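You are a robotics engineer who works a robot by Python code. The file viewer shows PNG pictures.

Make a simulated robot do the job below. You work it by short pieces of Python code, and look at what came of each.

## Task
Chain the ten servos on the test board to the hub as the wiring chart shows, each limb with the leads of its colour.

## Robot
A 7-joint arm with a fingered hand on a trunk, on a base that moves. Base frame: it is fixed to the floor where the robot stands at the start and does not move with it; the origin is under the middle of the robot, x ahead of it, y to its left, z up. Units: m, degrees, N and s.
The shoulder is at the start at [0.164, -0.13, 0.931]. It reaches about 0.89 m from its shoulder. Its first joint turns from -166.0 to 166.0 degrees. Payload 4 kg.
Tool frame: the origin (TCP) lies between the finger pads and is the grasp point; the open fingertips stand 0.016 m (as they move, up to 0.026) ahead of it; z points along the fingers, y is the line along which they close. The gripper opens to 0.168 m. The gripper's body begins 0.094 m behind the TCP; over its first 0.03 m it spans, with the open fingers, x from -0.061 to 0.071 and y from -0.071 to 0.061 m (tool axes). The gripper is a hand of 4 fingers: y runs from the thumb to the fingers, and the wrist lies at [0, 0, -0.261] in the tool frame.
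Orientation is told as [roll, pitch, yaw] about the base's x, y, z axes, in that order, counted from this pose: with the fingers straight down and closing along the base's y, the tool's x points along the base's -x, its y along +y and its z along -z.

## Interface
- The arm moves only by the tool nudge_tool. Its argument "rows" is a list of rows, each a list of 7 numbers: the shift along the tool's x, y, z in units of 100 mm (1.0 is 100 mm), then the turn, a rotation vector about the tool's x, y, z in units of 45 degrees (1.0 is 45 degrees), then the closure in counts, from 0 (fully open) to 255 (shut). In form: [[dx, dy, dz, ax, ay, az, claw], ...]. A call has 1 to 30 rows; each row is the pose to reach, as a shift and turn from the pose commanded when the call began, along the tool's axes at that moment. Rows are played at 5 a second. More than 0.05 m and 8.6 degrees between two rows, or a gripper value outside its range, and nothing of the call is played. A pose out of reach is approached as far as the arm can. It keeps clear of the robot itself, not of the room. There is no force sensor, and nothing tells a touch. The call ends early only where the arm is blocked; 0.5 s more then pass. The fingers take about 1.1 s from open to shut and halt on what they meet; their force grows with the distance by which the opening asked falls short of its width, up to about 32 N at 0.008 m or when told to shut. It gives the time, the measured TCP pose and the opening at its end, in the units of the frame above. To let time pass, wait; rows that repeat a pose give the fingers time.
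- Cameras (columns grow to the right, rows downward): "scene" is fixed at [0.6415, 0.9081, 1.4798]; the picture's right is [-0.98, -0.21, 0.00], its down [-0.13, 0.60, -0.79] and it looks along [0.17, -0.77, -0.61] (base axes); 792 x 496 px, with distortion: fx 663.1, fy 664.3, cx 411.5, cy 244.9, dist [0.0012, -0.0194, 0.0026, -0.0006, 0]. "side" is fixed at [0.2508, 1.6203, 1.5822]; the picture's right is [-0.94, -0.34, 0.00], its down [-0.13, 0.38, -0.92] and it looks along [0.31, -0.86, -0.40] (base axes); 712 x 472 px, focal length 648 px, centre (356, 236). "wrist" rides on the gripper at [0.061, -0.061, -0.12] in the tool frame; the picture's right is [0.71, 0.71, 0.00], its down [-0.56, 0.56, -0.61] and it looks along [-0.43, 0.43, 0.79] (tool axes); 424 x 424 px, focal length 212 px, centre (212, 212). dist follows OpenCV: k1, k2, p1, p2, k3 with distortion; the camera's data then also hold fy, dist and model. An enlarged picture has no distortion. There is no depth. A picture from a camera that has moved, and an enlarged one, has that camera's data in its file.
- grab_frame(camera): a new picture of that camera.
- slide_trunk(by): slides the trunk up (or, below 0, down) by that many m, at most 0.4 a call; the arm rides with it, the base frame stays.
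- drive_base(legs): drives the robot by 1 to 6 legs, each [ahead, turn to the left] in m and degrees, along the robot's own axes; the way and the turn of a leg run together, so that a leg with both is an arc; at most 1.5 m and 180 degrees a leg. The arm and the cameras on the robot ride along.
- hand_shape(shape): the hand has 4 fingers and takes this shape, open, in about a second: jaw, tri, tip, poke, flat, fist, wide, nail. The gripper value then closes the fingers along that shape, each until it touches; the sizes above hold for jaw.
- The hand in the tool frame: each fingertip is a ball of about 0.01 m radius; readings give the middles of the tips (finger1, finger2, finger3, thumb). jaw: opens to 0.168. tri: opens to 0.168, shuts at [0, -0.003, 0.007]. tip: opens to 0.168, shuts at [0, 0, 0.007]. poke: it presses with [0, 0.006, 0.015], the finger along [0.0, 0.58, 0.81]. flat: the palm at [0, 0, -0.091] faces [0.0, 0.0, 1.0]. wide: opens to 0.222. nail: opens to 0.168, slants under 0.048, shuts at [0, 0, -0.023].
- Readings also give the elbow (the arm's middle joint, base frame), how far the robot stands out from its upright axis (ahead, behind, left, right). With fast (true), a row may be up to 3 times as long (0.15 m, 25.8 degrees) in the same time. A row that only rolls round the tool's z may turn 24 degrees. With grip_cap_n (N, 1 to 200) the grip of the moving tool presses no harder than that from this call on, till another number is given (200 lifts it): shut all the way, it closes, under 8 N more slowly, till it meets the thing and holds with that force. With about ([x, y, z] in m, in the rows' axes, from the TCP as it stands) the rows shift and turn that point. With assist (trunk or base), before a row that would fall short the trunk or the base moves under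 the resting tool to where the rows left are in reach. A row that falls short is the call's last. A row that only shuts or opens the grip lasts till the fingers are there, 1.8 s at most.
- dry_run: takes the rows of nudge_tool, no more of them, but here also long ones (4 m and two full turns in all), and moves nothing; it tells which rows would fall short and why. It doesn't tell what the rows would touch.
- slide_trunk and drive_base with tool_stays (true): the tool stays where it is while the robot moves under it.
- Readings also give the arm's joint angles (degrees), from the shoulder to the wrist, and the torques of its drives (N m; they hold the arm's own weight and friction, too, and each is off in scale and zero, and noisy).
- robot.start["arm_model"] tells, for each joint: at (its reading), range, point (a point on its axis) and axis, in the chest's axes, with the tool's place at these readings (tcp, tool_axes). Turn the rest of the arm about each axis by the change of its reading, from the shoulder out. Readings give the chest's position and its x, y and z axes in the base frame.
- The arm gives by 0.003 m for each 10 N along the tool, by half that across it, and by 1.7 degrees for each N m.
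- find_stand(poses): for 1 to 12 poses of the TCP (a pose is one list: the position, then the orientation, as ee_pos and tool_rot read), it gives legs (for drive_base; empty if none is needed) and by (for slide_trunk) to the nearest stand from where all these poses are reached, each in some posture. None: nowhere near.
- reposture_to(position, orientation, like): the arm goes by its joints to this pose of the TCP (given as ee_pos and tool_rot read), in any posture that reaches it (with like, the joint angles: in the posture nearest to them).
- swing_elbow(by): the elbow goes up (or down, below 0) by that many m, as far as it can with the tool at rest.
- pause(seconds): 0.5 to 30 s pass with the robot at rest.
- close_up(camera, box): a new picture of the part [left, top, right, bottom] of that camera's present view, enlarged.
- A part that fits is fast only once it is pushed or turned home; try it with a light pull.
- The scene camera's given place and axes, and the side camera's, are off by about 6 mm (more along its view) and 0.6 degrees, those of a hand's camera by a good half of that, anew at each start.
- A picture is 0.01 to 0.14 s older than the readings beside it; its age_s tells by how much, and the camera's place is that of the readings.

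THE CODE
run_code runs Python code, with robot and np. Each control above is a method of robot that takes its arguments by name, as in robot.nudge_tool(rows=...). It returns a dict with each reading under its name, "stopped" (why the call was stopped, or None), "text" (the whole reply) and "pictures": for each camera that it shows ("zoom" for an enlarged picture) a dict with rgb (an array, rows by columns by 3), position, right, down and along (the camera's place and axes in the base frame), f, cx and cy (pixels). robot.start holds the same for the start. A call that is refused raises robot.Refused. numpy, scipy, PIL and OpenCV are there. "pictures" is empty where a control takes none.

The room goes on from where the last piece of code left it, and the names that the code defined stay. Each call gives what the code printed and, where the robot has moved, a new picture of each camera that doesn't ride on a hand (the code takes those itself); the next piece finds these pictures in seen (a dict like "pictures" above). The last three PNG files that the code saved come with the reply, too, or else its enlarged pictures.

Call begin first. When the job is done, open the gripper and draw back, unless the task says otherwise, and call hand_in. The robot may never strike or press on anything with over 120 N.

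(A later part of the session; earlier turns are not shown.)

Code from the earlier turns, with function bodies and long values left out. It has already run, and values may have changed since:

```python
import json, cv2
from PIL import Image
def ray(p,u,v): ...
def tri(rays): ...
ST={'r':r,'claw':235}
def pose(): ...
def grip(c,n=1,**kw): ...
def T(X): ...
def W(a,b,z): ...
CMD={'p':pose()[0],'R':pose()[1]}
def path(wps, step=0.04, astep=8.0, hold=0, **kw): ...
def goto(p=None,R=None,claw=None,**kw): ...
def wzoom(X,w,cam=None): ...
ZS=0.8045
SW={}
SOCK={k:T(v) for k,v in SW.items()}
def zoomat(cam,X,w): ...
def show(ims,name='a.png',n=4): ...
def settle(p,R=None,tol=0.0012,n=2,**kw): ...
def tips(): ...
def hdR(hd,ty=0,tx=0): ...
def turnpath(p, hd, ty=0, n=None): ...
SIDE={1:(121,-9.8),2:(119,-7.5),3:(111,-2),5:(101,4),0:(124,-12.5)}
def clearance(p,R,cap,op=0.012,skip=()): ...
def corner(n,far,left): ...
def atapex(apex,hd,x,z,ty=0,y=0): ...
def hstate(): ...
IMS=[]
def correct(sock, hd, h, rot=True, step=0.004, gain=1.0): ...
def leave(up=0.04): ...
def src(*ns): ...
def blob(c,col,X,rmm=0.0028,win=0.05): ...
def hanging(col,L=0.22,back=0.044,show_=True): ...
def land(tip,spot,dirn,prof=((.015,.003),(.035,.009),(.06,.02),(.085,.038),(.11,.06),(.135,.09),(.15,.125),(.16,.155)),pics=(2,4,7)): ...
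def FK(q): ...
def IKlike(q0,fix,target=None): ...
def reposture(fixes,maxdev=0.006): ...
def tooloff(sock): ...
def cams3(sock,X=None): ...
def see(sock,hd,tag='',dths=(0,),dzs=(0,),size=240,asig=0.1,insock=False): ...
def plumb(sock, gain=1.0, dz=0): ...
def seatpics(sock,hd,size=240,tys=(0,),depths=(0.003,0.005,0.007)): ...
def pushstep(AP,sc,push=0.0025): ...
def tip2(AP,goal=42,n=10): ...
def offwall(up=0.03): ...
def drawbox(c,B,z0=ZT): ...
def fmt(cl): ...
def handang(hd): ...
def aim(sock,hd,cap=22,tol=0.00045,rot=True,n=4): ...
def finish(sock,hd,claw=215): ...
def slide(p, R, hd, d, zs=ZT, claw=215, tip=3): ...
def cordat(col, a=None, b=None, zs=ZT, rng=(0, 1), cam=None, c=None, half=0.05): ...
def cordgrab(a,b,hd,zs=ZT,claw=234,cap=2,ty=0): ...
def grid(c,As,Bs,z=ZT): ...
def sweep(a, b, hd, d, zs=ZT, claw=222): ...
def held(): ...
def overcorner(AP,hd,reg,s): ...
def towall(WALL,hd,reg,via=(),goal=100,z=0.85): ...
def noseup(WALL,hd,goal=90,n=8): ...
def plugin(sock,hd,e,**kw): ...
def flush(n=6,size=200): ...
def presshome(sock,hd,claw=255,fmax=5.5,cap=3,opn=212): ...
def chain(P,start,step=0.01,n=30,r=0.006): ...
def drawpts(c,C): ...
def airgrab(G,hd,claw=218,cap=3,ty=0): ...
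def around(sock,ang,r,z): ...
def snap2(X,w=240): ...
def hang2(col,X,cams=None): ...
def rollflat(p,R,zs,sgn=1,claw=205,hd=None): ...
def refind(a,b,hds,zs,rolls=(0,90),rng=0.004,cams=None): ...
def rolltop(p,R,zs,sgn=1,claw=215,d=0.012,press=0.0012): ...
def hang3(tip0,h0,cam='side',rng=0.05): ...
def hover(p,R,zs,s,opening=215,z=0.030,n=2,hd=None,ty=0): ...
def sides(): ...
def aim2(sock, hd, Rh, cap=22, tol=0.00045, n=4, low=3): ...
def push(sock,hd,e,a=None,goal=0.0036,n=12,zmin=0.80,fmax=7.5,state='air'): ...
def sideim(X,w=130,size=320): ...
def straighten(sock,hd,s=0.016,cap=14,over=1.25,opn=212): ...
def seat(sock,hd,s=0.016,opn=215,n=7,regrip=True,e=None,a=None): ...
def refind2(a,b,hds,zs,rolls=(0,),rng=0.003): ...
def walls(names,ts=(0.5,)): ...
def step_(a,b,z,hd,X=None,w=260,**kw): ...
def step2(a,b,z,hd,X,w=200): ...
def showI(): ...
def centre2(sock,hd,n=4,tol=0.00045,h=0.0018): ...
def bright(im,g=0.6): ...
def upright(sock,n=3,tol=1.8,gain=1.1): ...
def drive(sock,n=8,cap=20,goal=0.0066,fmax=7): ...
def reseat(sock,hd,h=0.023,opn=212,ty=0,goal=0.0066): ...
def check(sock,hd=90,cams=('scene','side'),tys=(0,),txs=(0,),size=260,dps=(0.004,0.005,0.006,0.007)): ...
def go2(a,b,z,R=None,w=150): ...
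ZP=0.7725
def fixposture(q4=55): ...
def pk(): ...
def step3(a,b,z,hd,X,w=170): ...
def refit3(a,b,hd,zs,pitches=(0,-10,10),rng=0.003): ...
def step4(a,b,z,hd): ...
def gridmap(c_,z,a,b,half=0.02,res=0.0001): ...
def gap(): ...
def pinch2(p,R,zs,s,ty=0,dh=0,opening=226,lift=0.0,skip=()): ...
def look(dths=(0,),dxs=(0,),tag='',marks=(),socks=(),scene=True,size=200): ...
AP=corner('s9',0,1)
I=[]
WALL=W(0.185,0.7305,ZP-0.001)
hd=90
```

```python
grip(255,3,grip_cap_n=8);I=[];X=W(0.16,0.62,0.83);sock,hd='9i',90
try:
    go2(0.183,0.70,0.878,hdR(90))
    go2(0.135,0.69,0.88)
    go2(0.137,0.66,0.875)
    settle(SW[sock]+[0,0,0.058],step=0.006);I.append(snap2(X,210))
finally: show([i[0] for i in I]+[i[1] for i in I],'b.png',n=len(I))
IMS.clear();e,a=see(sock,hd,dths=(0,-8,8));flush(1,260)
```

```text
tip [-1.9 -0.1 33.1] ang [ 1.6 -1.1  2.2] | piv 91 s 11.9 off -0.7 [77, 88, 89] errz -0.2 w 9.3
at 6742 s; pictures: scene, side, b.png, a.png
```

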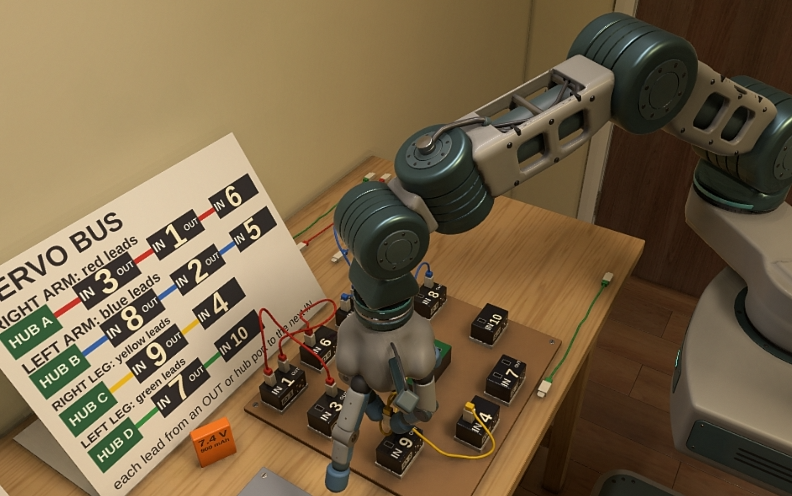

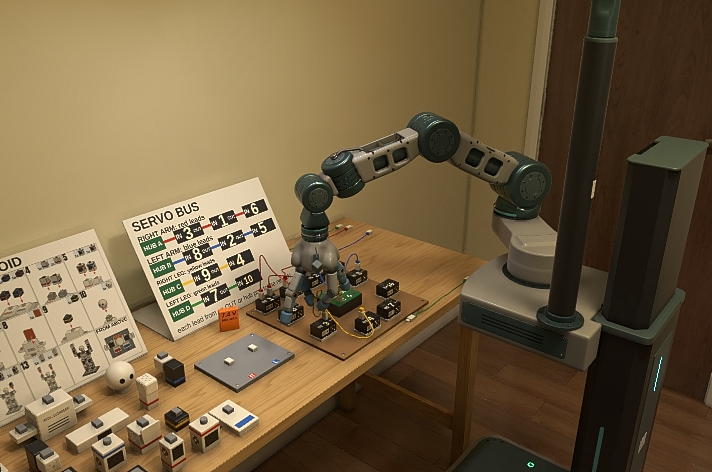

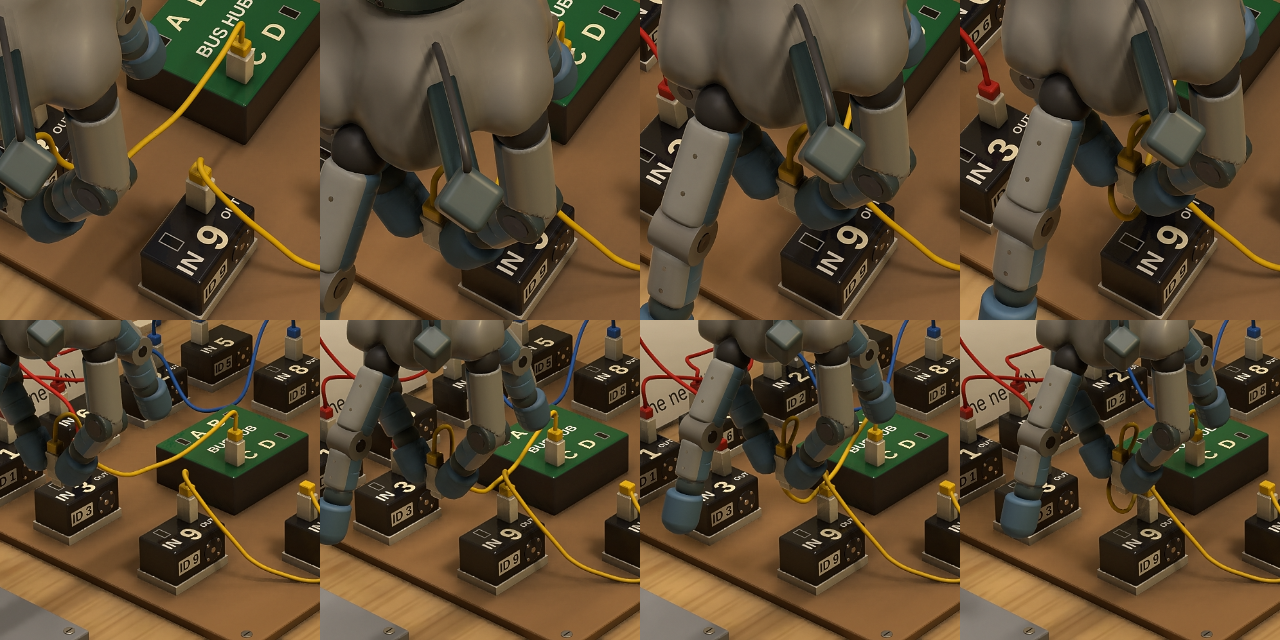

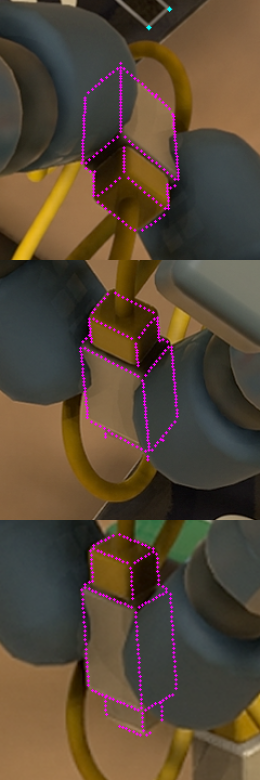

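```python
import time, inspect, types
fs=[k for k,v in globals().items() if isinstance(v,types.FunctionType)]
out=[]
for k in fs:
    try: out.append(k+str(inspect.signature(globals()[k]))[:140])
    except Exception as ex: out.append(k)
print('\n'.join(out))
for k,v in ST.items():
    s=repr(v)
    if len(s)<200: print(k,s)
    else: print(k,'<big>')
```

```text
sv(p, name)
cu(cam, box, name)
ray(p, u, v)
tri(rays)
onz(p, u, v, z)
Rof(rpy)
rpyof(R)
upd(r)
pose()
mkrows(p0, Ra, p1, Rb, c0, c1, step=0.04, astep=8.0, nmin=1)
goto(p=None, R=None, claw=None, **kw)
grip(c, n=1, **kw)
shape(s)
info()
proj(p, X)
zoom(cam, box)
zoomat(cam, X, w)
T(X)
W(a, b, z)
RT(yaw=0, ty=0, tx=0)
wr()
wzoom(X, w, cam=None)
snap(X=None, w=130)
ortho(p, a, b, z, ha, hb, res=0.0002)
least_squares(fun, x0, jac='2-point', bounds=(-inf, inf), method='trf', ftol=1e-08, xtol=1e-08, gtol=1e-08, x_scale=None, loss='linear', f_scale=1.0, dif
gray(im)
subpix(m)
camM(c)
fixcam(c, h)
resync()
err()
path(wps, step=0.04, astep=8.0, hold=0, **kw)
socktpl(res, ha=0.0058, hb=0.0033, lw=0.0007)
findsock(c, a, b, z, rng=0.006, res=0.0002)
adapt(k=0.5)
f(x)
map_coordinates(input, coordinates, output=None, order=3, mode='constant', cval=0.0, prefilter=True)
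_edges()
visible(c, p, R)
fingermask(im)
feats(c)
applyd(p, R, x)
fitplug(cams, p, R, sig, ranges=(0.003, 0.002, 0.0012, 0.0008, 0.0006), piv=array([ 0.  ,  0.  , -0.01]), shift=0.0)
overlay(c, p, R, half=0.03, size=400, socks=(), marks=())
show(ims, name='a.png', n=4)
lying(a, b, hd, zs=0.762)
pdesc(p, R)
settle(p, R=None, tol=0.0012, n=2, **kw)
findlying(a, b, hd, zs=0.762, cams=None, rng=0.008, arng=12)
inhand()
tips()
held0(th, s=0.013, off=0.004)
toolof(c)
heldpics(scene=True, w=85)
fitheld(cs, ths, ss=(0.013,), offs=(0.005,))
pinch(p, R, zs=0.762, s=0.0115, cap=1, opening=222, dh=0, ty=0, lift=True, hd=None)
hdR(hd, ty=0, tx=0)
turnpath(p, hd, ty=0, n=None)
handspheres(cap, op=0.012)
clearance(p, R, cap, op=0.012, skip=())
corner(n, far, left)
pivpose(apex, hd, th, C0, P0=0.009, ty=0)
topmap(c, z=0.772, a=0.22, b=0.4, ha=0.24, hb=0.36, res=0.0008)
scn(box=(230, 130, 690, 496))
fitfree(cams, a, b, hd, zs, rng=0.004, tilts=(0,), rolls=(0,))
atapex(apex, hd, x, z, ty=0, y=0)
lay(start, end, hd, L=0.255, zs=0.762, n=8, zend=0.03)
colmask(im, col)
guessplug(c, a, b, zs, col, rng=0.03)
locate(a, b, col, zs=0.762, rng=0.02, scene=True, side=False)
corners(cap=2, names=None, minc=4)
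pair(X=None, w=110, ws=150)
carve(cams, col, box, res=0.0015, dil=1)
park(hd=90)
overview(name='a.png', z=0.768, a=0.27, b=0.36, ha=0.28, hb=0.36, res=0.0009)
pickclear(p, R, zs, s=0.0115, op=0.02, tys=(0, 4, 7, 10, -4, -7, -10), flip=(0,))
hstate()
refit(cs, dths=(0,), dxs=(0,), tag='')
look(dths=(0,), dxs=(0,), tag='', marks=(), socks=(), scene=True, size=200)
flush(n=6, size=200)
setflat(ty=0, s=0.0115)
apexinplug(AP)
moveapex(AP, Ades, step=0.003)
tipup(AP, hd, goal=66, seat=0.0025, minoff=-0.0022)
putdown(a, b, hd, zs=0.762, up=0.05)
mode(thin)
tipmore(AP, goal=66, minoff=-0.002, sc=0.0245, dmax=14)
toolfor(sock, hd, h, dxy=(0, 0))
plugerr(sock, hd)
regist(c, names, rng=0.005, thr=0.6)
nosepush(WALL, hd, goal=90, n=5, over=0.0)
sib(sock)
regcam(c, sock, rng=0.004)
shifted(c, d)
looks(sock, hd, tag='', dths=(0,), dzs=(0,), size=240, asig=0.1)
correct(sock, hd, h, rot=True, step=0.004, gain=1.0)
ink(im)
fitinsock(sock, hd, tys=(0,), txs=(0,), depths=(0.001,), cams=None, size=400)
tcpon(sock, depth, s)
minimize(fun, x0, args=(), method=None, jac=None, hess=None, hessp=None, bounds=None, constraints=(), tol=None, callback=None, options=None)
edgescore(c, p, R, sg=0.00022)
setd(d)
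_refit(cs, dths=(0,), dxs=(0,), tag='')
leave(up=0.04)
centre(sock, hd, h=0.0015, n=5, tol=0.0004, asig=0.03)
wiggle(r=0.0008, dz=0.0, n=1)
unload()
seatpics(sock, hd, size=240, tys=(0,), depths=(0.003, 0.005, 0.007))
presshome(sock, hd, claw=255, fmax=5.5, cap=3, opn=212)
pulltest(sock, hd, cap=3, s=0.017)
gopick(a, b, hd, col, zs=0.762, rng=0.02, side=True, z=None)
tocorner(AP, hd, via=(), up=0.05)
src(*ns)
tipstep(AP, d, sc=0.0255, back=0.0)
nosept(d=0)
wallz(P)
nosestep(WALL, d)
noseup(WALL, hd, goal=90, n=8)
hanging(col, L=0.22, back=0.044, show_=True)
px(c, u, v, size=400)
blob(c, col, X, rmm=0.0028, win=0.05)
land(tip, spot, dirn, prof=((0.015, 0.003), (0.035, 0.009), (0.06, 0.02), (0.085, 0.038), (0.11, 0.06), (0.135, 0.09), (0.15, 0.125), (0.16, 0.1
FK(q)
IKlike(q0, fix, target=None)
reposture(fixes, maxdev=0.006)
tooloff(sock)
cams3(sock, X=None)
see(sock, hd, tag='', dths=(0,), dzs=(0,), size=240, asig=0.1, insock=False)
plumb(sock, gain=1.0, dz=0)
pinch_(p, R, zs=0.762, s=0.0115, cap=1, opening=222, dh=0, ty=0, lift=True, hd=None)
pushstep(AP, sc, push=0.0025)
tip2(AP, goal=42, n=10)
offwall(up=0.03)
drawbox(c, B, z0=0.762)
fmt(cl)
handang(hd)
aim(sock, hd, cap=22, tol=0.00045, rot=True, n=4)
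push(sock, hd, e, a=None, goal=0.0036, n=12, zmin=0.8, fmax=7.5, state='air')
finish(sock, hd, claw=215)
slide(p, R, hd, d, zs=0.762, claw=215, tip=3)
cordat(col, a=None, b=None, zs=0.762, rng=(0, 1), cam=None, c=None, half=0.05)
cordgrab(a, b, hd, zs=0.762, claw=234, cap=2, ty=0)
overcorner(AP, hd, reg, s)
grid(c, As, Bs, z=0.762)
sweep(a, b, hd, d, zs=0.762, claw=222)
held()
towall(WALL, hd, reg, via=(), goal=100, z=0.85)
fixposture(q4=55)
plugin(sock, hd, e, **kw)
chain(P, start, step=0.01, n=30, r=0.006)
drawpts(c, C)
airgrab(G, hd, claw=218, cap=3, ty=0)
around(sock, ang, r, z)
snap2(X, w=240)
hang2(col, X, cams=None)
rollflat(p, R, zs, sgn=1, claw=205, hd=None)
refind(a, b, hds, zs, rolls=(0, 90), rng=0.004, cams=None)
rolltop(p, R, zs, sgn=1, claw=215, d=0.012, press=0.0012)
hang3(tip0, h0, cam='side', rng=0.05)
hover(p, R, zs, s, opening=215, z=0.03, n=2, hd=None, ty=0)
pinch2(p, R, zs, s, ty=0, dh=0, opening=226, lift=0.0, skip=())
sides()
aim2(sock, hd, Rh, cap=22, tol=0.00045, n=4, low=3)
sideim(X, w=130, size=320)
straighten(sock, hd, s=0.016, cap=14, over=1.25, opn=212)
seat(sock, hd, s=0.016, opn=215, n=7, regrip=True, e=None, a=None)
refind2(a, b, hds, zs, rolls=(0,), rng=0.003)
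walls(names, ts=(0.5,))
step_(a, b, z, hd, X=None, w=260, **kw)
step2(a, b, z, hd, X, w=200)
showI()
centre2(sock, hd, n=4, tol=0.00045, h=0.0018)
bright(im, g=0.6)
check(sock, hd=90, cams=('scene', 'side'), tys=(0,), txs=(0,), size=260, dps=(0.004, 0.005, 0.006, 0.007))
upright(sock, n=3, tol=1.8, gain=1.1)
drive(sock, n=8, cap=20, goal=0.0066, fmax=7)
reseat(sock, hd, h=0.023, opn=212, ty=0, goal=0.0066)
go2(a, b, z, R=None, w=150)
pk()
step3(a, b, z, hd, X, w=170)
refit3(a, b, hd, zs, pitches=(0, -10, 10), rng=0.003)
step4(a, b, z, hd)
gridmap(c_, z, a, b, half=0.02, res=0.0001)
gap()
r <big>
claw 255
hd 90
cs <big>
regv np.float32(0.8346982)
reg None
dw array([-0.0004, -0.0007, -0.    ])
cap 3
at 6742 s; pictures: none, as the robot has not moved
```

```python
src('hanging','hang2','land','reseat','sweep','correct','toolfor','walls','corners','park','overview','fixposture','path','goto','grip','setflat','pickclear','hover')
IMS.clear() if 'IMS' in globals() else None
snap2(SW['9i']+[0,0,0.02],200)
```

```text
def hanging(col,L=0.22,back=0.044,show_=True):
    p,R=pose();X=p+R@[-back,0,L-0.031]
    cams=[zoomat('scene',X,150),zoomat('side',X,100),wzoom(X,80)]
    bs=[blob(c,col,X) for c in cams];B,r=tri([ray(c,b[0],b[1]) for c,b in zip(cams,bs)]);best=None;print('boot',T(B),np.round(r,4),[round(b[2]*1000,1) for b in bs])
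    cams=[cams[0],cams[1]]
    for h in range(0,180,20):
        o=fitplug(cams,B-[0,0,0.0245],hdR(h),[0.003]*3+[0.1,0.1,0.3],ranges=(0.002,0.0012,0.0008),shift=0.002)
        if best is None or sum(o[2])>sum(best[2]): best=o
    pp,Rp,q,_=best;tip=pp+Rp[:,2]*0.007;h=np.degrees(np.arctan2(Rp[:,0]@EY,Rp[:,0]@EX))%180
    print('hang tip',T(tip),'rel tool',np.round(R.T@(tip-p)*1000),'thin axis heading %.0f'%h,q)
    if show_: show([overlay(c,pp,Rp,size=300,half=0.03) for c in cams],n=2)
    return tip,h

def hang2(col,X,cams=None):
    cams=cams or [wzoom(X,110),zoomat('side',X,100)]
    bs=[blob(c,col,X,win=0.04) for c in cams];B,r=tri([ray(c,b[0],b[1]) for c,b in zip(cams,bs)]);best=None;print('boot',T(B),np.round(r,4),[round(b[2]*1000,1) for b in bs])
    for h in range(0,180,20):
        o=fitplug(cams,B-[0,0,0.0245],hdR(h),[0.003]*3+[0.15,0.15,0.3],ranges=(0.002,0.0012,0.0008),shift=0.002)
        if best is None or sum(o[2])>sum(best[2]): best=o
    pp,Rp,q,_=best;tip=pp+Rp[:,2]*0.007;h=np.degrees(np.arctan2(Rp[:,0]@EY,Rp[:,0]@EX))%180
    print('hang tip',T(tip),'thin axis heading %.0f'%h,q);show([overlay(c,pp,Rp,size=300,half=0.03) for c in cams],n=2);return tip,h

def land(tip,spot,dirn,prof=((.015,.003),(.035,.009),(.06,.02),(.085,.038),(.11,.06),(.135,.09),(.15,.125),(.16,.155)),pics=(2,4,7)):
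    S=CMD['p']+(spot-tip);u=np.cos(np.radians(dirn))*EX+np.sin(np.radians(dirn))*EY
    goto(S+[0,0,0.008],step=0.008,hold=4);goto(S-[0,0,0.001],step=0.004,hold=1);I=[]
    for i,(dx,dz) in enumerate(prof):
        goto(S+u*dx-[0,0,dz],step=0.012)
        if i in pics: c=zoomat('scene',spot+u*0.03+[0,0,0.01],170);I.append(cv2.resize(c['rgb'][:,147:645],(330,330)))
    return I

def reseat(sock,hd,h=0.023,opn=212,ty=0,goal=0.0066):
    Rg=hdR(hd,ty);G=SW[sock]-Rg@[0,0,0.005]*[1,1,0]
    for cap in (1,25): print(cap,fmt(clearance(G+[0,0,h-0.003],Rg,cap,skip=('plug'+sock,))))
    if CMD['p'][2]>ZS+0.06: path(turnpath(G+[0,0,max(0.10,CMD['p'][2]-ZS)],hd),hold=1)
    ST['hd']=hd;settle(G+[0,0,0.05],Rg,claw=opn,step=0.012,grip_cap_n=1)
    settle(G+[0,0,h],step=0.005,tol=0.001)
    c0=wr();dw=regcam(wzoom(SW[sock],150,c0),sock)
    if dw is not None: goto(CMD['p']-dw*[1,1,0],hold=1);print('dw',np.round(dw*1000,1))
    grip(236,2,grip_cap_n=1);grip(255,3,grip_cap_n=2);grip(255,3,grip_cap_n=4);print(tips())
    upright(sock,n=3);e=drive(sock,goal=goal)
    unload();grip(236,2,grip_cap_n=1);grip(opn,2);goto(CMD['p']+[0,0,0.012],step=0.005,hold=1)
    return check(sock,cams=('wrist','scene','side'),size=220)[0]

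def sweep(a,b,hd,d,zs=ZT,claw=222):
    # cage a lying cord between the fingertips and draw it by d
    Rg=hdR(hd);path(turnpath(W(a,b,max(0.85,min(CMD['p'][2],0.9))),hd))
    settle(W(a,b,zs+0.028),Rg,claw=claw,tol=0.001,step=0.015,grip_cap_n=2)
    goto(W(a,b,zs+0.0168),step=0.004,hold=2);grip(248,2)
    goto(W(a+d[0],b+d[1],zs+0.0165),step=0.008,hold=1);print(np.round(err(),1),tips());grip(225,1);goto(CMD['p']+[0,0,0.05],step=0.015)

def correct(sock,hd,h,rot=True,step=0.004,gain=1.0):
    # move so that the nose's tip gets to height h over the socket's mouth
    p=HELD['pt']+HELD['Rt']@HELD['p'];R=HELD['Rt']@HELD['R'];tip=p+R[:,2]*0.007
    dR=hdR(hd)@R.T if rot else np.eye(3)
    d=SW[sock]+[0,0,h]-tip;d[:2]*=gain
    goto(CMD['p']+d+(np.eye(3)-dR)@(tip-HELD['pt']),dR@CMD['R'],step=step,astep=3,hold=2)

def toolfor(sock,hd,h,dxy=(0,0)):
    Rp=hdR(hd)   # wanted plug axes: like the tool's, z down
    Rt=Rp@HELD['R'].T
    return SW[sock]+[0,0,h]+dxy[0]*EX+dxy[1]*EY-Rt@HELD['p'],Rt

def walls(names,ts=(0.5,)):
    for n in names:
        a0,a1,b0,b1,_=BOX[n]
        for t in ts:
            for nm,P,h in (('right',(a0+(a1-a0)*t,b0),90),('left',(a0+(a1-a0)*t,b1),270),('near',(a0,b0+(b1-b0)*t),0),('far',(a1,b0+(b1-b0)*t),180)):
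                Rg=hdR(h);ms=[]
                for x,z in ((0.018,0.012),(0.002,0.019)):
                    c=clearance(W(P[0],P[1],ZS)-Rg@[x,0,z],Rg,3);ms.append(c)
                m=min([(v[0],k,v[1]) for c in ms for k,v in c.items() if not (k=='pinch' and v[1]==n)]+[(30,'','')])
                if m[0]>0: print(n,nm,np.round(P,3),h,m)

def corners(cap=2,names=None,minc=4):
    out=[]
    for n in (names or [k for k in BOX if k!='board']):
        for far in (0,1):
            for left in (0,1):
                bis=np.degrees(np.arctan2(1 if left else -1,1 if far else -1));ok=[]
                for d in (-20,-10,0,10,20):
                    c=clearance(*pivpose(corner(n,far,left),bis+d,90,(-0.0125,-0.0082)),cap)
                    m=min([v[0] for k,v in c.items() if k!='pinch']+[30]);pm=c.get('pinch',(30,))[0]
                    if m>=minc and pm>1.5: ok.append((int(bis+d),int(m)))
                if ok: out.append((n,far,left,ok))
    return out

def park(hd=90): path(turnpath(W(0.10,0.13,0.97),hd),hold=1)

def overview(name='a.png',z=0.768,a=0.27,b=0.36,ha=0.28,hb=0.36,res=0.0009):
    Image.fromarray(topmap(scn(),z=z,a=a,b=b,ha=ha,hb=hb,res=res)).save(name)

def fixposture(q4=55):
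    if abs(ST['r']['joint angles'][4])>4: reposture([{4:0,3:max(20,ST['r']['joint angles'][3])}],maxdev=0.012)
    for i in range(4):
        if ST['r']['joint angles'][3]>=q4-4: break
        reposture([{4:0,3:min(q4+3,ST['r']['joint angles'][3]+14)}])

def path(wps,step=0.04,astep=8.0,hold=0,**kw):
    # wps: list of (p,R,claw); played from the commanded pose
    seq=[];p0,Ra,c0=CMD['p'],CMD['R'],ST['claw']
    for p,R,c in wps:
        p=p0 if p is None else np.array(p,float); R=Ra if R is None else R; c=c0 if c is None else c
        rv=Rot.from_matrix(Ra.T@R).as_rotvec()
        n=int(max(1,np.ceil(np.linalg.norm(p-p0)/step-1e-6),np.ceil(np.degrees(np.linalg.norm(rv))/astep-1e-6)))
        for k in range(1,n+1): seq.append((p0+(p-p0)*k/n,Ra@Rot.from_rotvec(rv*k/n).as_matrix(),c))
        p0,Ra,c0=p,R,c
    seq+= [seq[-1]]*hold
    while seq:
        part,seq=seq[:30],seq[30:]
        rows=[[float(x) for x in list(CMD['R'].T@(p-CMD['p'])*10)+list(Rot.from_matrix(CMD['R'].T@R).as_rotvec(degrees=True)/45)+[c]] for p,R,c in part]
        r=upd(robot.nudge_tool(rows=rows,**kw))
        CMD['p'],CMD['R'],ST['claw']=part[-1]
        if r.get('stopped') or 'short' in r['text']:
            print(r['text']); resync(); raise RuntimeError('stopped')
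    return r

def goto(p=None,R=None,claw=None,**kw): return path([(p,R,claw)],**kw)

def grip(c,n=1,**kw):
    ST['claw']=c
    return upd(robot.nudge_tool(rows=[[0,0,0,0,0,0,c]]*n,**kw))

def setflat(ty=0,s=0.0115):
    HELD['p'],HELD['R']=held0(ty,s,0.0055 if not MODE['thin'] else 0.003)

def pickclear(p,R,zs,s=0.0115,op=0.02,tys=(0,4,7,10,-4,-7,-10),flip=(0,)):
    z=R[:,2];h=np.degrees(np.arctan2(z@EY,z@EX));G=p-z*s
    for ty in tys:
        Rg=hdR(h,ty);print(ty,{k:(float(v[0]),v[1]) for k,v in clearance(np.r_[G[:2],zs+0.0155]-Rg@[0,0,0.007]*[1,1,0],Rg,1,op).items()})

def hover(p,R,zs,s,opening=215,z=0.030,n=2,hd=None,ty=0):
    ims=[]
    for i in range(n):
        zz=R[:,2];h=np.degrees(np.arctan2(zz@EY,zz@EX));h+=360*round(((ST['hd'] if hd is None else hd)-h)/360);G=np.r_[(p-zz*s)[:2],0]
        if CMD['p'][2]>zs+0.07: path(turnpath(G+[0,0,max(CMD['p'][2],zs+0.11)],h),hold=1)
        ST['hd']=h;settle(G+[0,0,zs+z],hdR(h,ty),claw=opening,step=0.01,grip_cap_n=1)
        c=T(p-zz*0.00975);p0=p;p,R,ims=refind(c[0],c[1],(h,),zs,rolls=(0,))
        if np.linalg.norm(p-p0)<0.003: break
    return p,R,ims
at 6742 s; pictures: 10928_zoom.png, 10929_zoom.png
```

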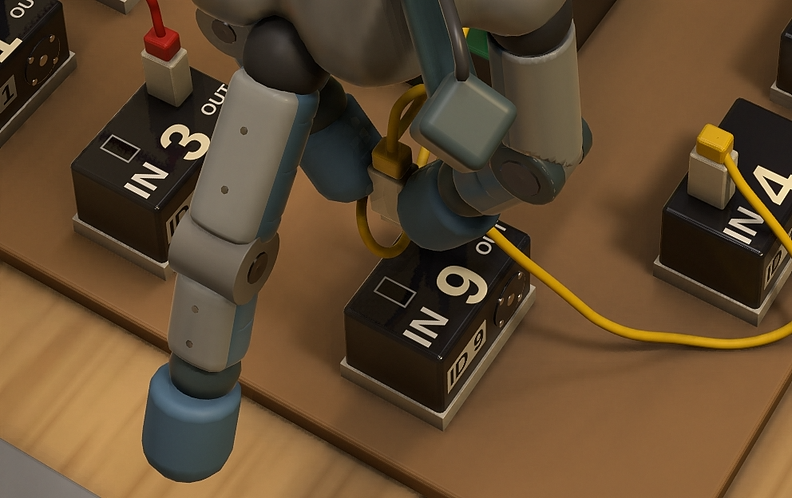

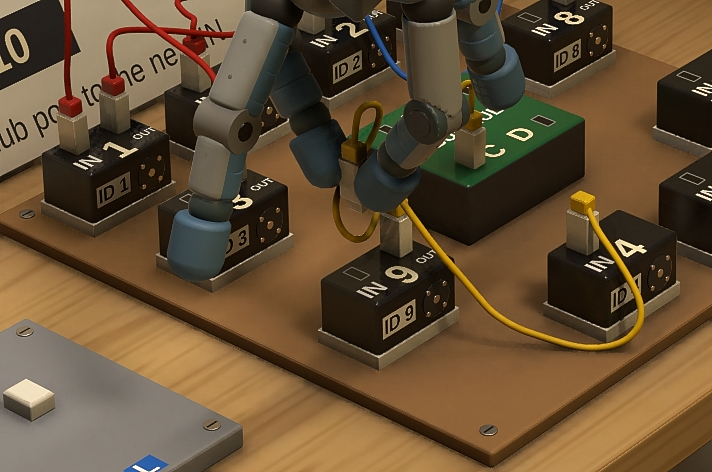

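```python
X=SW['9i']+[0,0,0.02]
c1=zoomat('scene',X,200);c2=zoomat('side',X,140)
B,r=tri([ray(c1,385,255),ray(c2,357,239)]);print(T(B),r, SOCK['9i'])
sock,hd='9i',90
correct(sock,hd,0.018,rot=False,step=0.005)
I=[snap2(X,160)]
show([I[0][0],I[0][1],cv2.resize(wzoom(X,130)['rgb'],(320,320))],n=3)
```

```text
[0.1412 0.6413 0.821 ] [np.float64(0.0015140880159095213), np.float64(0.0015140880159092058)] [0.1384 0.6423 0.8045]
at 6743 s; pictures: scene, side, a.png
```

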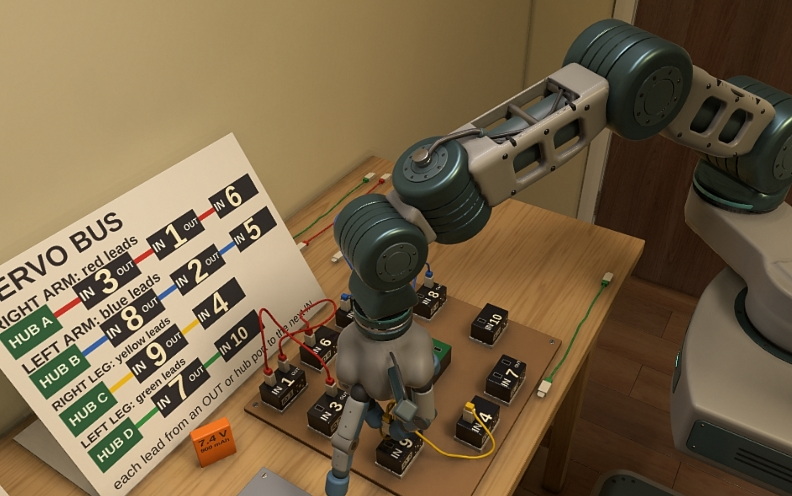

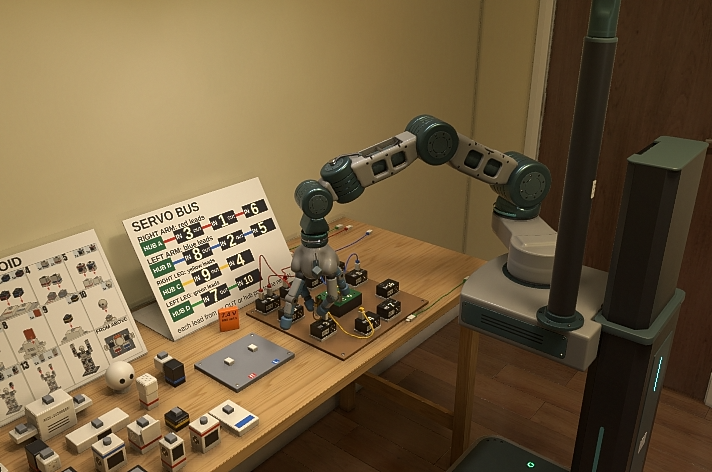

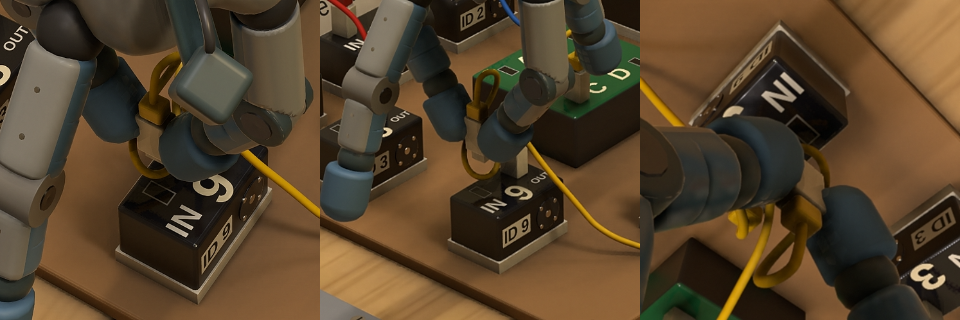

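```python
goto(CMD['p']+[0,0,0.012],step=0.005,hold=2)
X=pose()[0]+[0,0,-0.005]
a=zoomat('scene',X,110);b=zoomat('side',X,85);c=wzoom(X,190)
Image.fromarray(bright(a['rgb'])).save('a.png');Image.fromarray(bright(b['rgb'])).save('b.png');Image.fromarray(bright(cv2.resize(c['rgb'],(700,700)))).save('c.png')
print(T(pose()[0]),tips())
```

```text
[0.1403 0.6422 0.8584] w 9.3 side x 97 z 4.9 | f2 [-0.5 13.3  6.5] th [  0.4 -11.3   6.1]
at 6744 s; pictures: scene, side, a.png, b.png, c.png
```

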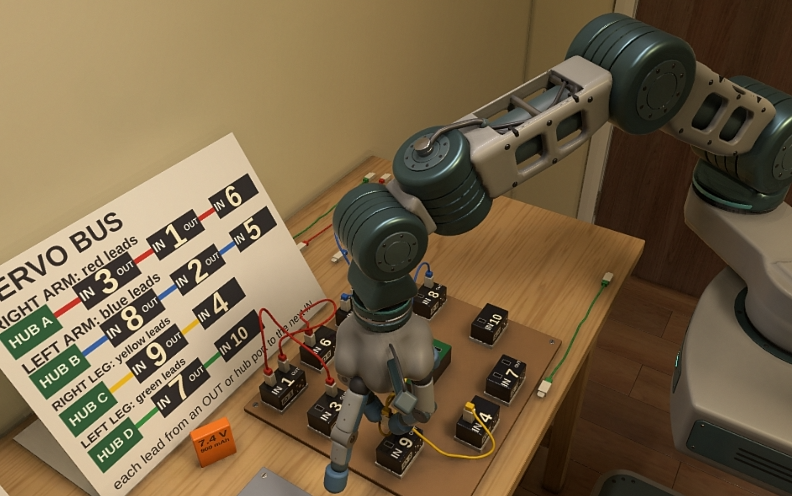

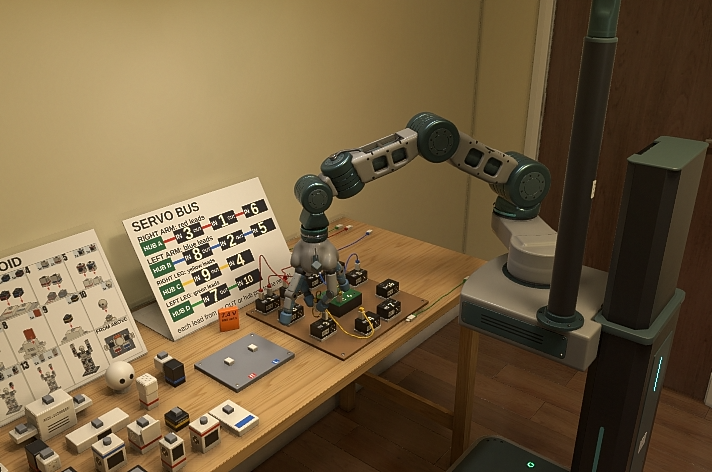

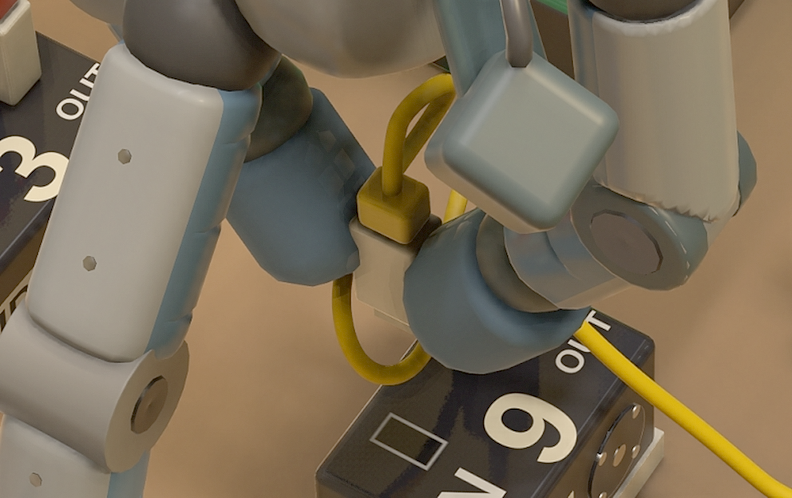

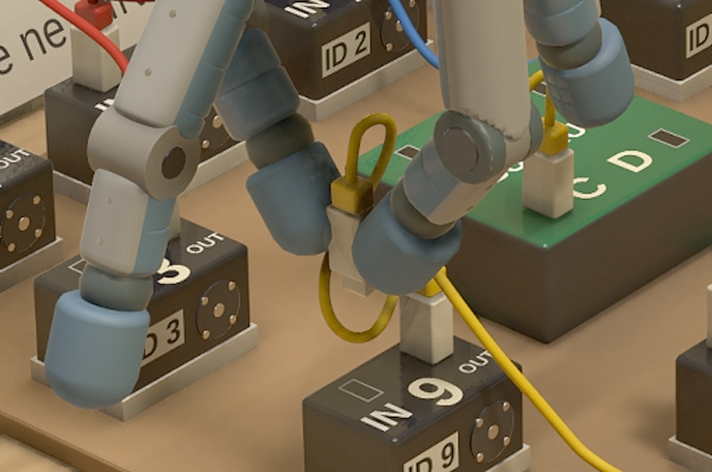

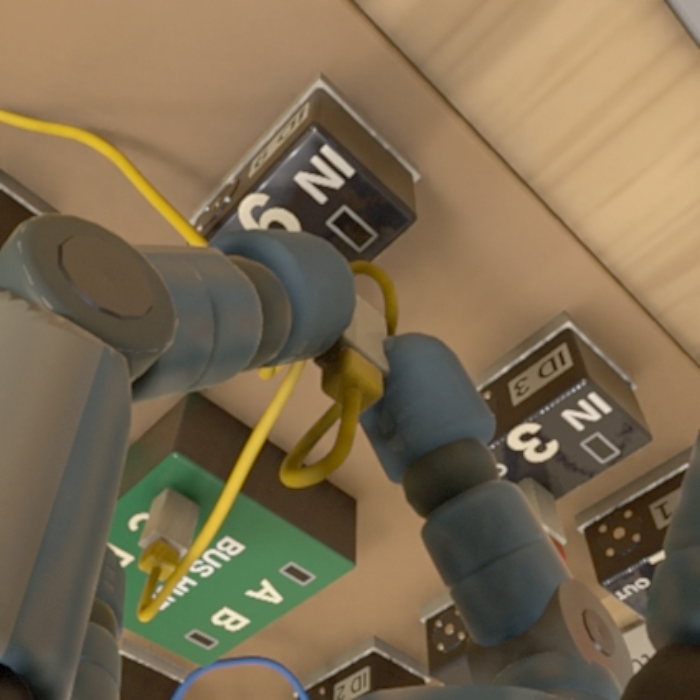

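```python
zt=ZS+0.004+0.0205
for a_,h_ in ((0.160,75),(0.160,80),(0.150,82),(0.14,90)):
    print(a_,h_,fmt(clearance(W(a_,0.644,zt),hdR(h_),8)))
X=SW['9i']+[0,0,0.012];I=[]
def stepw(a,b,z,hd,w=110,step=0.005):
    path(turnpath(W(a,b,z),hd),step=step,astep=3,hold=1)
    I.append([cv2.resize(wzoom(pose()[0]+pose()[1]@[0,0,0.012],150)['rgb'],(300,300)),cv2.resize(bright(zoomat('scene',X,w)['rgb'][:,147:645]),(300,300)),sideim(X,100,300)]);print(tips());held()
def showW():
    show([i[k] for k in range(3) for i in I],n=len(I))
stepw(0.161,0.644,0.858,78)
stepw(0.161,0.644,0.838,78)
showW()
```

```text
Traceback (most recent call last):
  File "code319", line 3, in <module>
    print(a_,h_,fmt(clearance(W(a_,0.644,zt),hdR(h_),8)))
                    ~~~~~~~~~^^^^^^^^^^^^^^^^^^^^^^^^^^
  File "code26", line 25, in clearance
    for c,r,tag in handspheres(cap,op):
                   ~~~~~~~~~~~^^^^^^^^
  File "code26", line 10, in handspheres
    S=[];sx,sz=SIDE[cap];k=(124-sx)/22
               ~~~~^^^^^
KeyError: 8
at 6744 s; pictures: none, as the robot has not moved
```

```python
print(SIDE)
zt=ZS+0.004+0.0205
for a_,h_ in ((0.160,75),(0.160,80),(0.150,82),(0.14,90)):
    print(a_,h_,fmt(clearance(W(a_,0.644,zt),hdR(h_),25)))
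X=SW['9i']+[0,0,0.012];I=[]
def stepw(a,b,z,hd,w=110,step=0.005):
    path(turnpath(W(a,b,z),hd),step=step,astep=3,hold=1)
    I.append([cv2.resize(wzoom(pose()[0]+pose()[1]@[0,0,0.012],150)['rgb'],(300,300)),cv2.resize(bright(zoomat('scene',X,w)['rgb'][:,147:645]),(300,300)),sideim(X,100,300)]);print(tips());held()
def showW():
    show([i[k] for k in range(3) for i in I],n=len(I))
stepw(0.161,0.644,0.858,78)
stepw(0.161,0.644,0.840,78)
showW()
```

```text
{1: (121, -9.8), 2: (119, -7.5), 3: (111, -2), 5: (101, 4), 0: (124, -12.5), 25: (97, 4.8)}
0.16 75 {'rear': (16.8, 'hub'), 'pinch': (9.0, 's9')}
0.16 80 {'rear': (10.0, 'plugC'), 'pinch': (9.0, 's9')}
0.15 82 {'rear': (15.2, 'plugC'), 'pinch': (9.0, 's9')}
0.14 90 {'rear': (12.0, 'plugC'), 'pinch': (9.0, 's9')}
w 9.2 side x 97 z 4.9 | f2 [-0.5 13.3  6.5] th [  0.4 -11.3   6.1]
w 9.2 side x 97 z 4.9 | f2 [-0.5 13.3  6.5] th [  0.4 -11.3   6.1]
at 6747 s; pictures: scene, side, a.png
```

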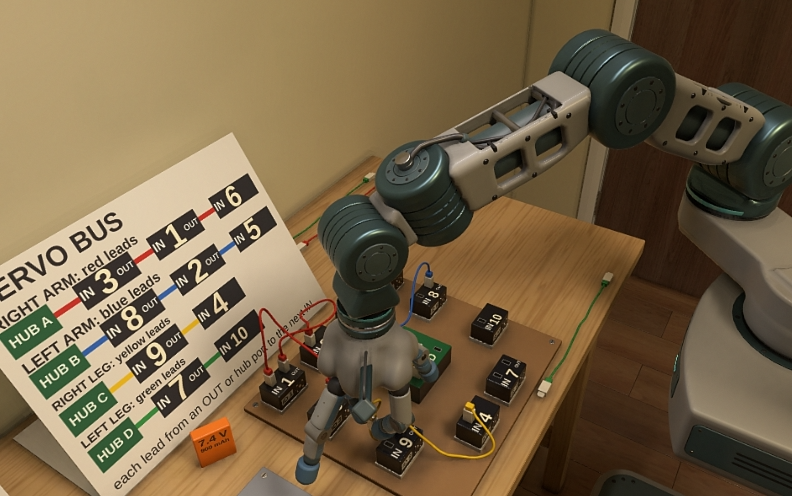

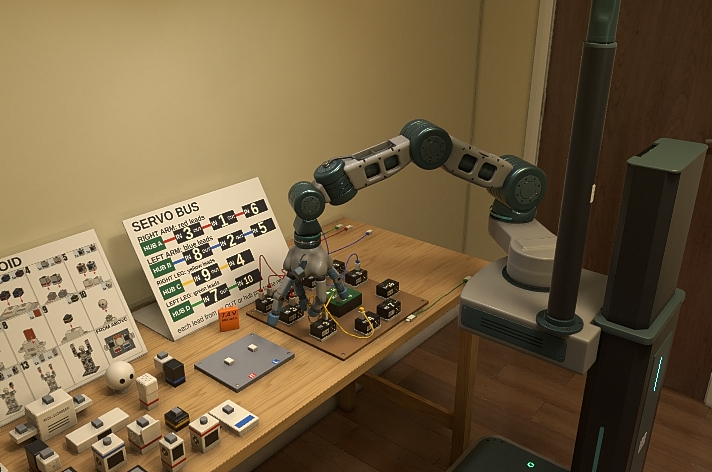

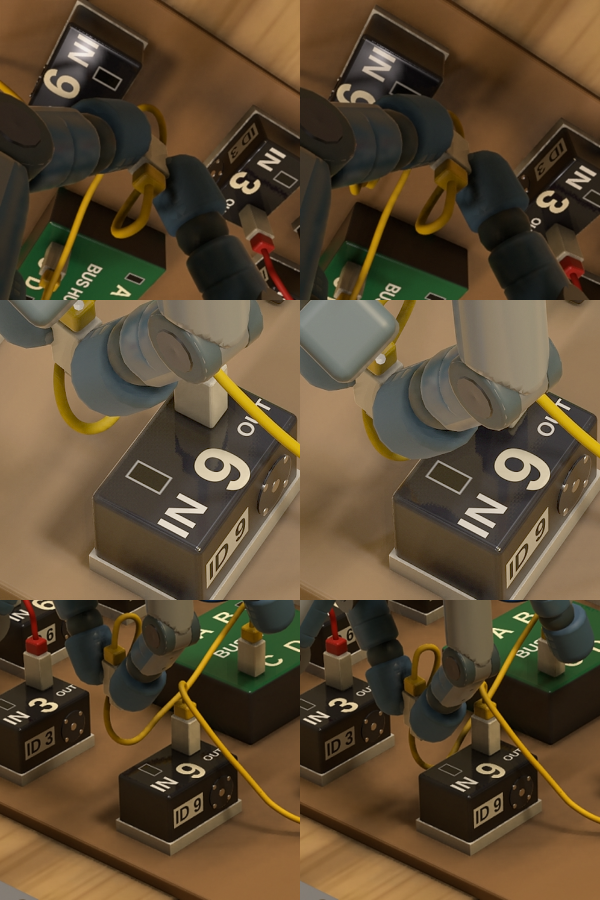

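```python
I=[]
stepw(0.161,0.644,0.830,78)
stepw(0.150,0.643,0.830,84,step=0.003)
stepw(0.1403,0.6422,0.830,90,step=0.003)
showW()
```

```text
w 9.2 side x 97 z 4.9 | f2 [-0.5 13.3  6.5] th [  0.4 -11.3   6.1]
w 9.2 side x 97 z 4.9 | f2 [-0.5 13.3  6.5] th [  0.4 -11.3   6.1]
w 9.2 side x 97 z 4.9 | f2 [-0.5 13.3  6.5] th [  0.4 -11.3   6.1]
at 6750 s; pictures: scene, side, a.png
```

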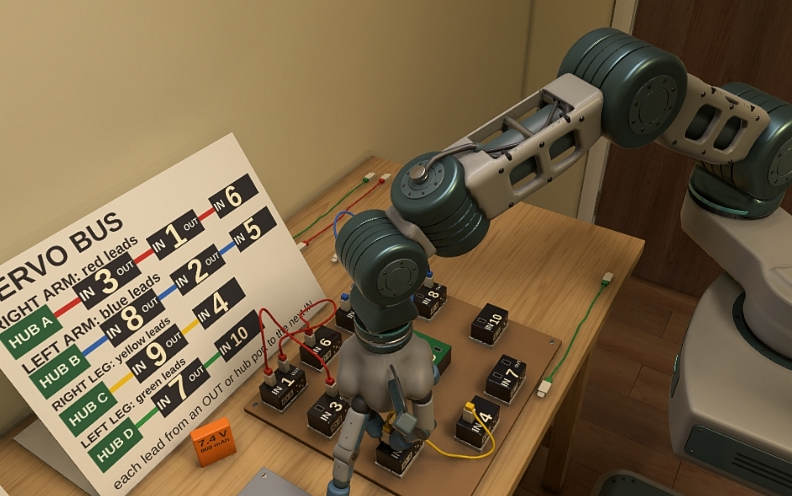

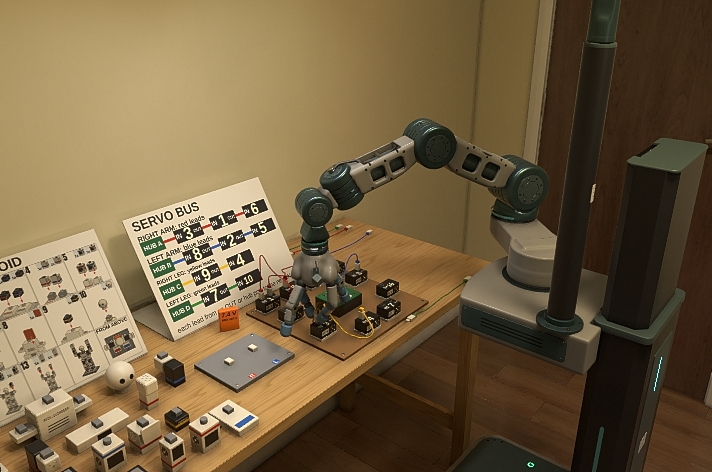

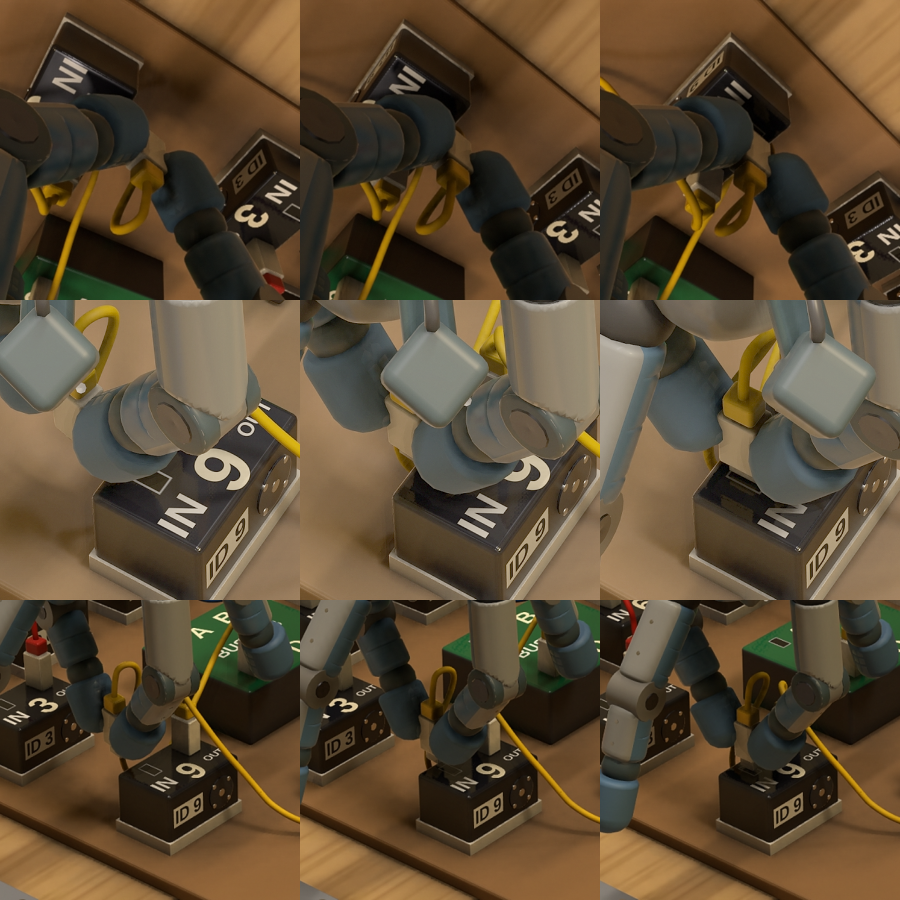

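```python
IMS.clear()
e,a=see(sock,hd,'5mm',dths=(0,-6,6),dzs=(0,0.002),size=200)
grip(255,5,grip_cap_n=22)
e,a=see(sock,hd,'firm',dths=(0,-4,4),dzs=(0,0.002),size=200)
correct(sock,hd,0.004,rot=True);e,a=see(sock,hd,'4mm',asig=0.05,size=200)
for i in range(4):
    correct(sock,hd,0.0015,rot=(i==0 and np.abs(a).max()>2),gain=0.8);e,a=see(sock,hd,'ctr',asig=0.03,size=200)
    if np.abs(e[:2]).max()<0.00045 and e[2]<0.003: break
print('hand',handang(hd),'clear at 4 mm deep',fmt(clearance(CMD['p']-[0,0,e[2]+0.004],CMD['R'],25)))
flush(6)
```

```text
5mm tip [-0.3  0.4  1.2] ang [0.8 0.3 1.8] | piv 89 s 11.7 off -0.9 [79, 93, 89] errz -0.6 w 9.2 
firm tip [-1.   0.5  2. ] ang [ 2.8 -0.   4.5] | piv 90 s 10.8 off -1.0 [66, 68, 69] errz -0.7 w 9.9 
4mm tip [ 1.1 -0.6  4. ] ang [-0.2  0.2  0.1] | piv 90 s 11.4 off -0.8 [58, 62, 67] errz 0.1 w 9.9 
ctr tip [0.5 0.5 0.5] ang [-0.8  0.5 -1. ] | piv 89 s 11.1 off -0.9 [61, 72, 75] errz -1.7 w 9.9 
ctr tip [-0.3 -0.4  1.5] ang [-0.2  0.5 -0.6] | piv 89 s 11.7 off -0.6 [60, 60, 74] errz -0.8 w 9.9 
hand [-2.8  0.  -4.5] clear at 4 mm deep {'rear': (5.7, 'plugC'), 'pinch': (4.1, 's9')}
at 6754 s; pictures: scene, side, a.png
```

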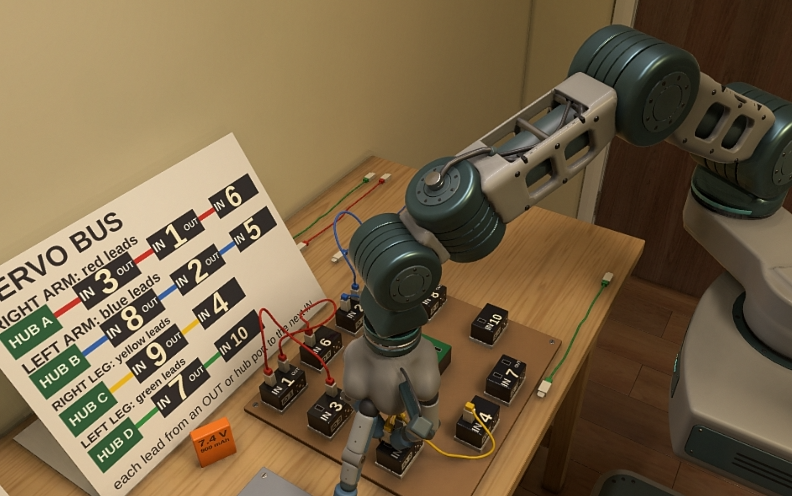

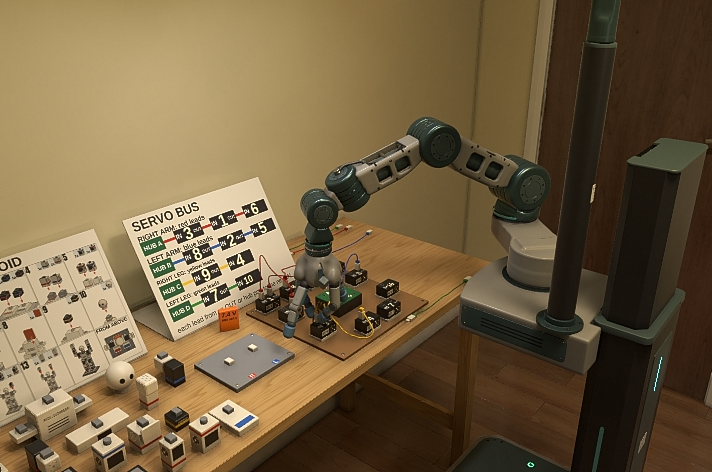

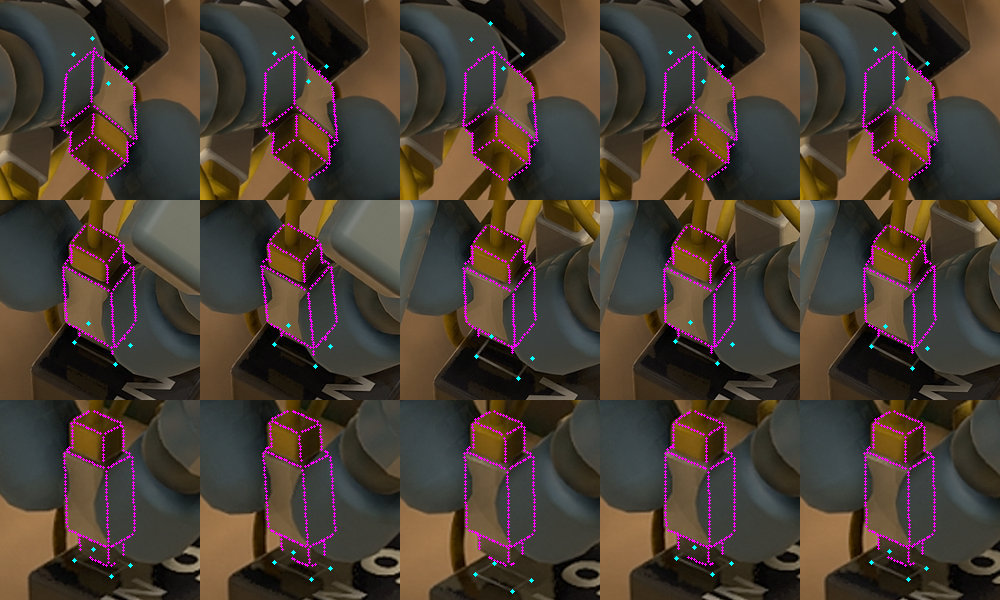

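```python
e,a=push(sock,hd,e,a,n=10)
if e[2]<-0.0033: seat(sock,hd,regrip=False,e=e,a=a)
flush(6)
```

```text
down tip [-0.2  0.1 -0.5] ang [-0.7 -2.1 -3. ] | piv 92 s 11.5 off -0.4 [34, 86, 78] errz 0.9 w 9.9 
push tip [ 0.2  0.  -1.3] ang [-0.8 -0.  -3.6] | piv 90 s 12.7 off 0.1 [35, 87, 83] errz 0.3 w 9.9 
push tip [ 0.6  0.3 -2.1] ang [-1.1  1.  -2.8] | piv 89 s 11.6 off -0.5 [67, 78, 82] errz 2.1 w 10.0 NOREG
push tip [ 0.1  0.2 -2.5] ang [-1.3 -0.6 -3.6] | piv 91 s 11.2 off -0.5 [62, 87, 79] errz 3.6 w 10.0 
push tip [-0.   0.3 -2.3] ang [-1.2 -1.2 -3.5] | piv 91 s 10.8 off -0.6 [58, 81, 74] errz 3.6 w 10.4 
push tip [-0.5  1.5 -1.3] ang [-1.9 -2.5 -3.7] | piv 93 s 9.4 off -0.9 [62, 79, 63] errz 4.6 w 10.4 NOREG
push tip [-0.4  0.7 -2.7] ang [ 0.7 -0.  -2.7] | piv 90 s 9.1 off -1.5 [43, 81, 75] errz 4.8 w 10.4 
push tip [-0.8  1.8 -5.5] ang [ 2.7 -0.8 -1.8] | piv 91 s 9.5 off -1.0 [61, 72, 64] errz 3.8 w 10.3 NOREG
z 0.8205 front [97.  5.] rear [-96.   5.]
seat tip [ 0.1  0.3 -6.9] ang [ 0.9  0.5 -2.2] | piv 90 s 9.8 off -4.3 [29, 74, 76] errz 4.8 w 10.2 
insock tip [ 0.4 -0.2 -7.6] ang [-0.1  0.7 -3.6] | piv 89 s 17.0 off -1.8 y -0.3 [118, 139, 125]
DEPTH 7.6
at 6776 s; pictures: scene, side, a.png
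```

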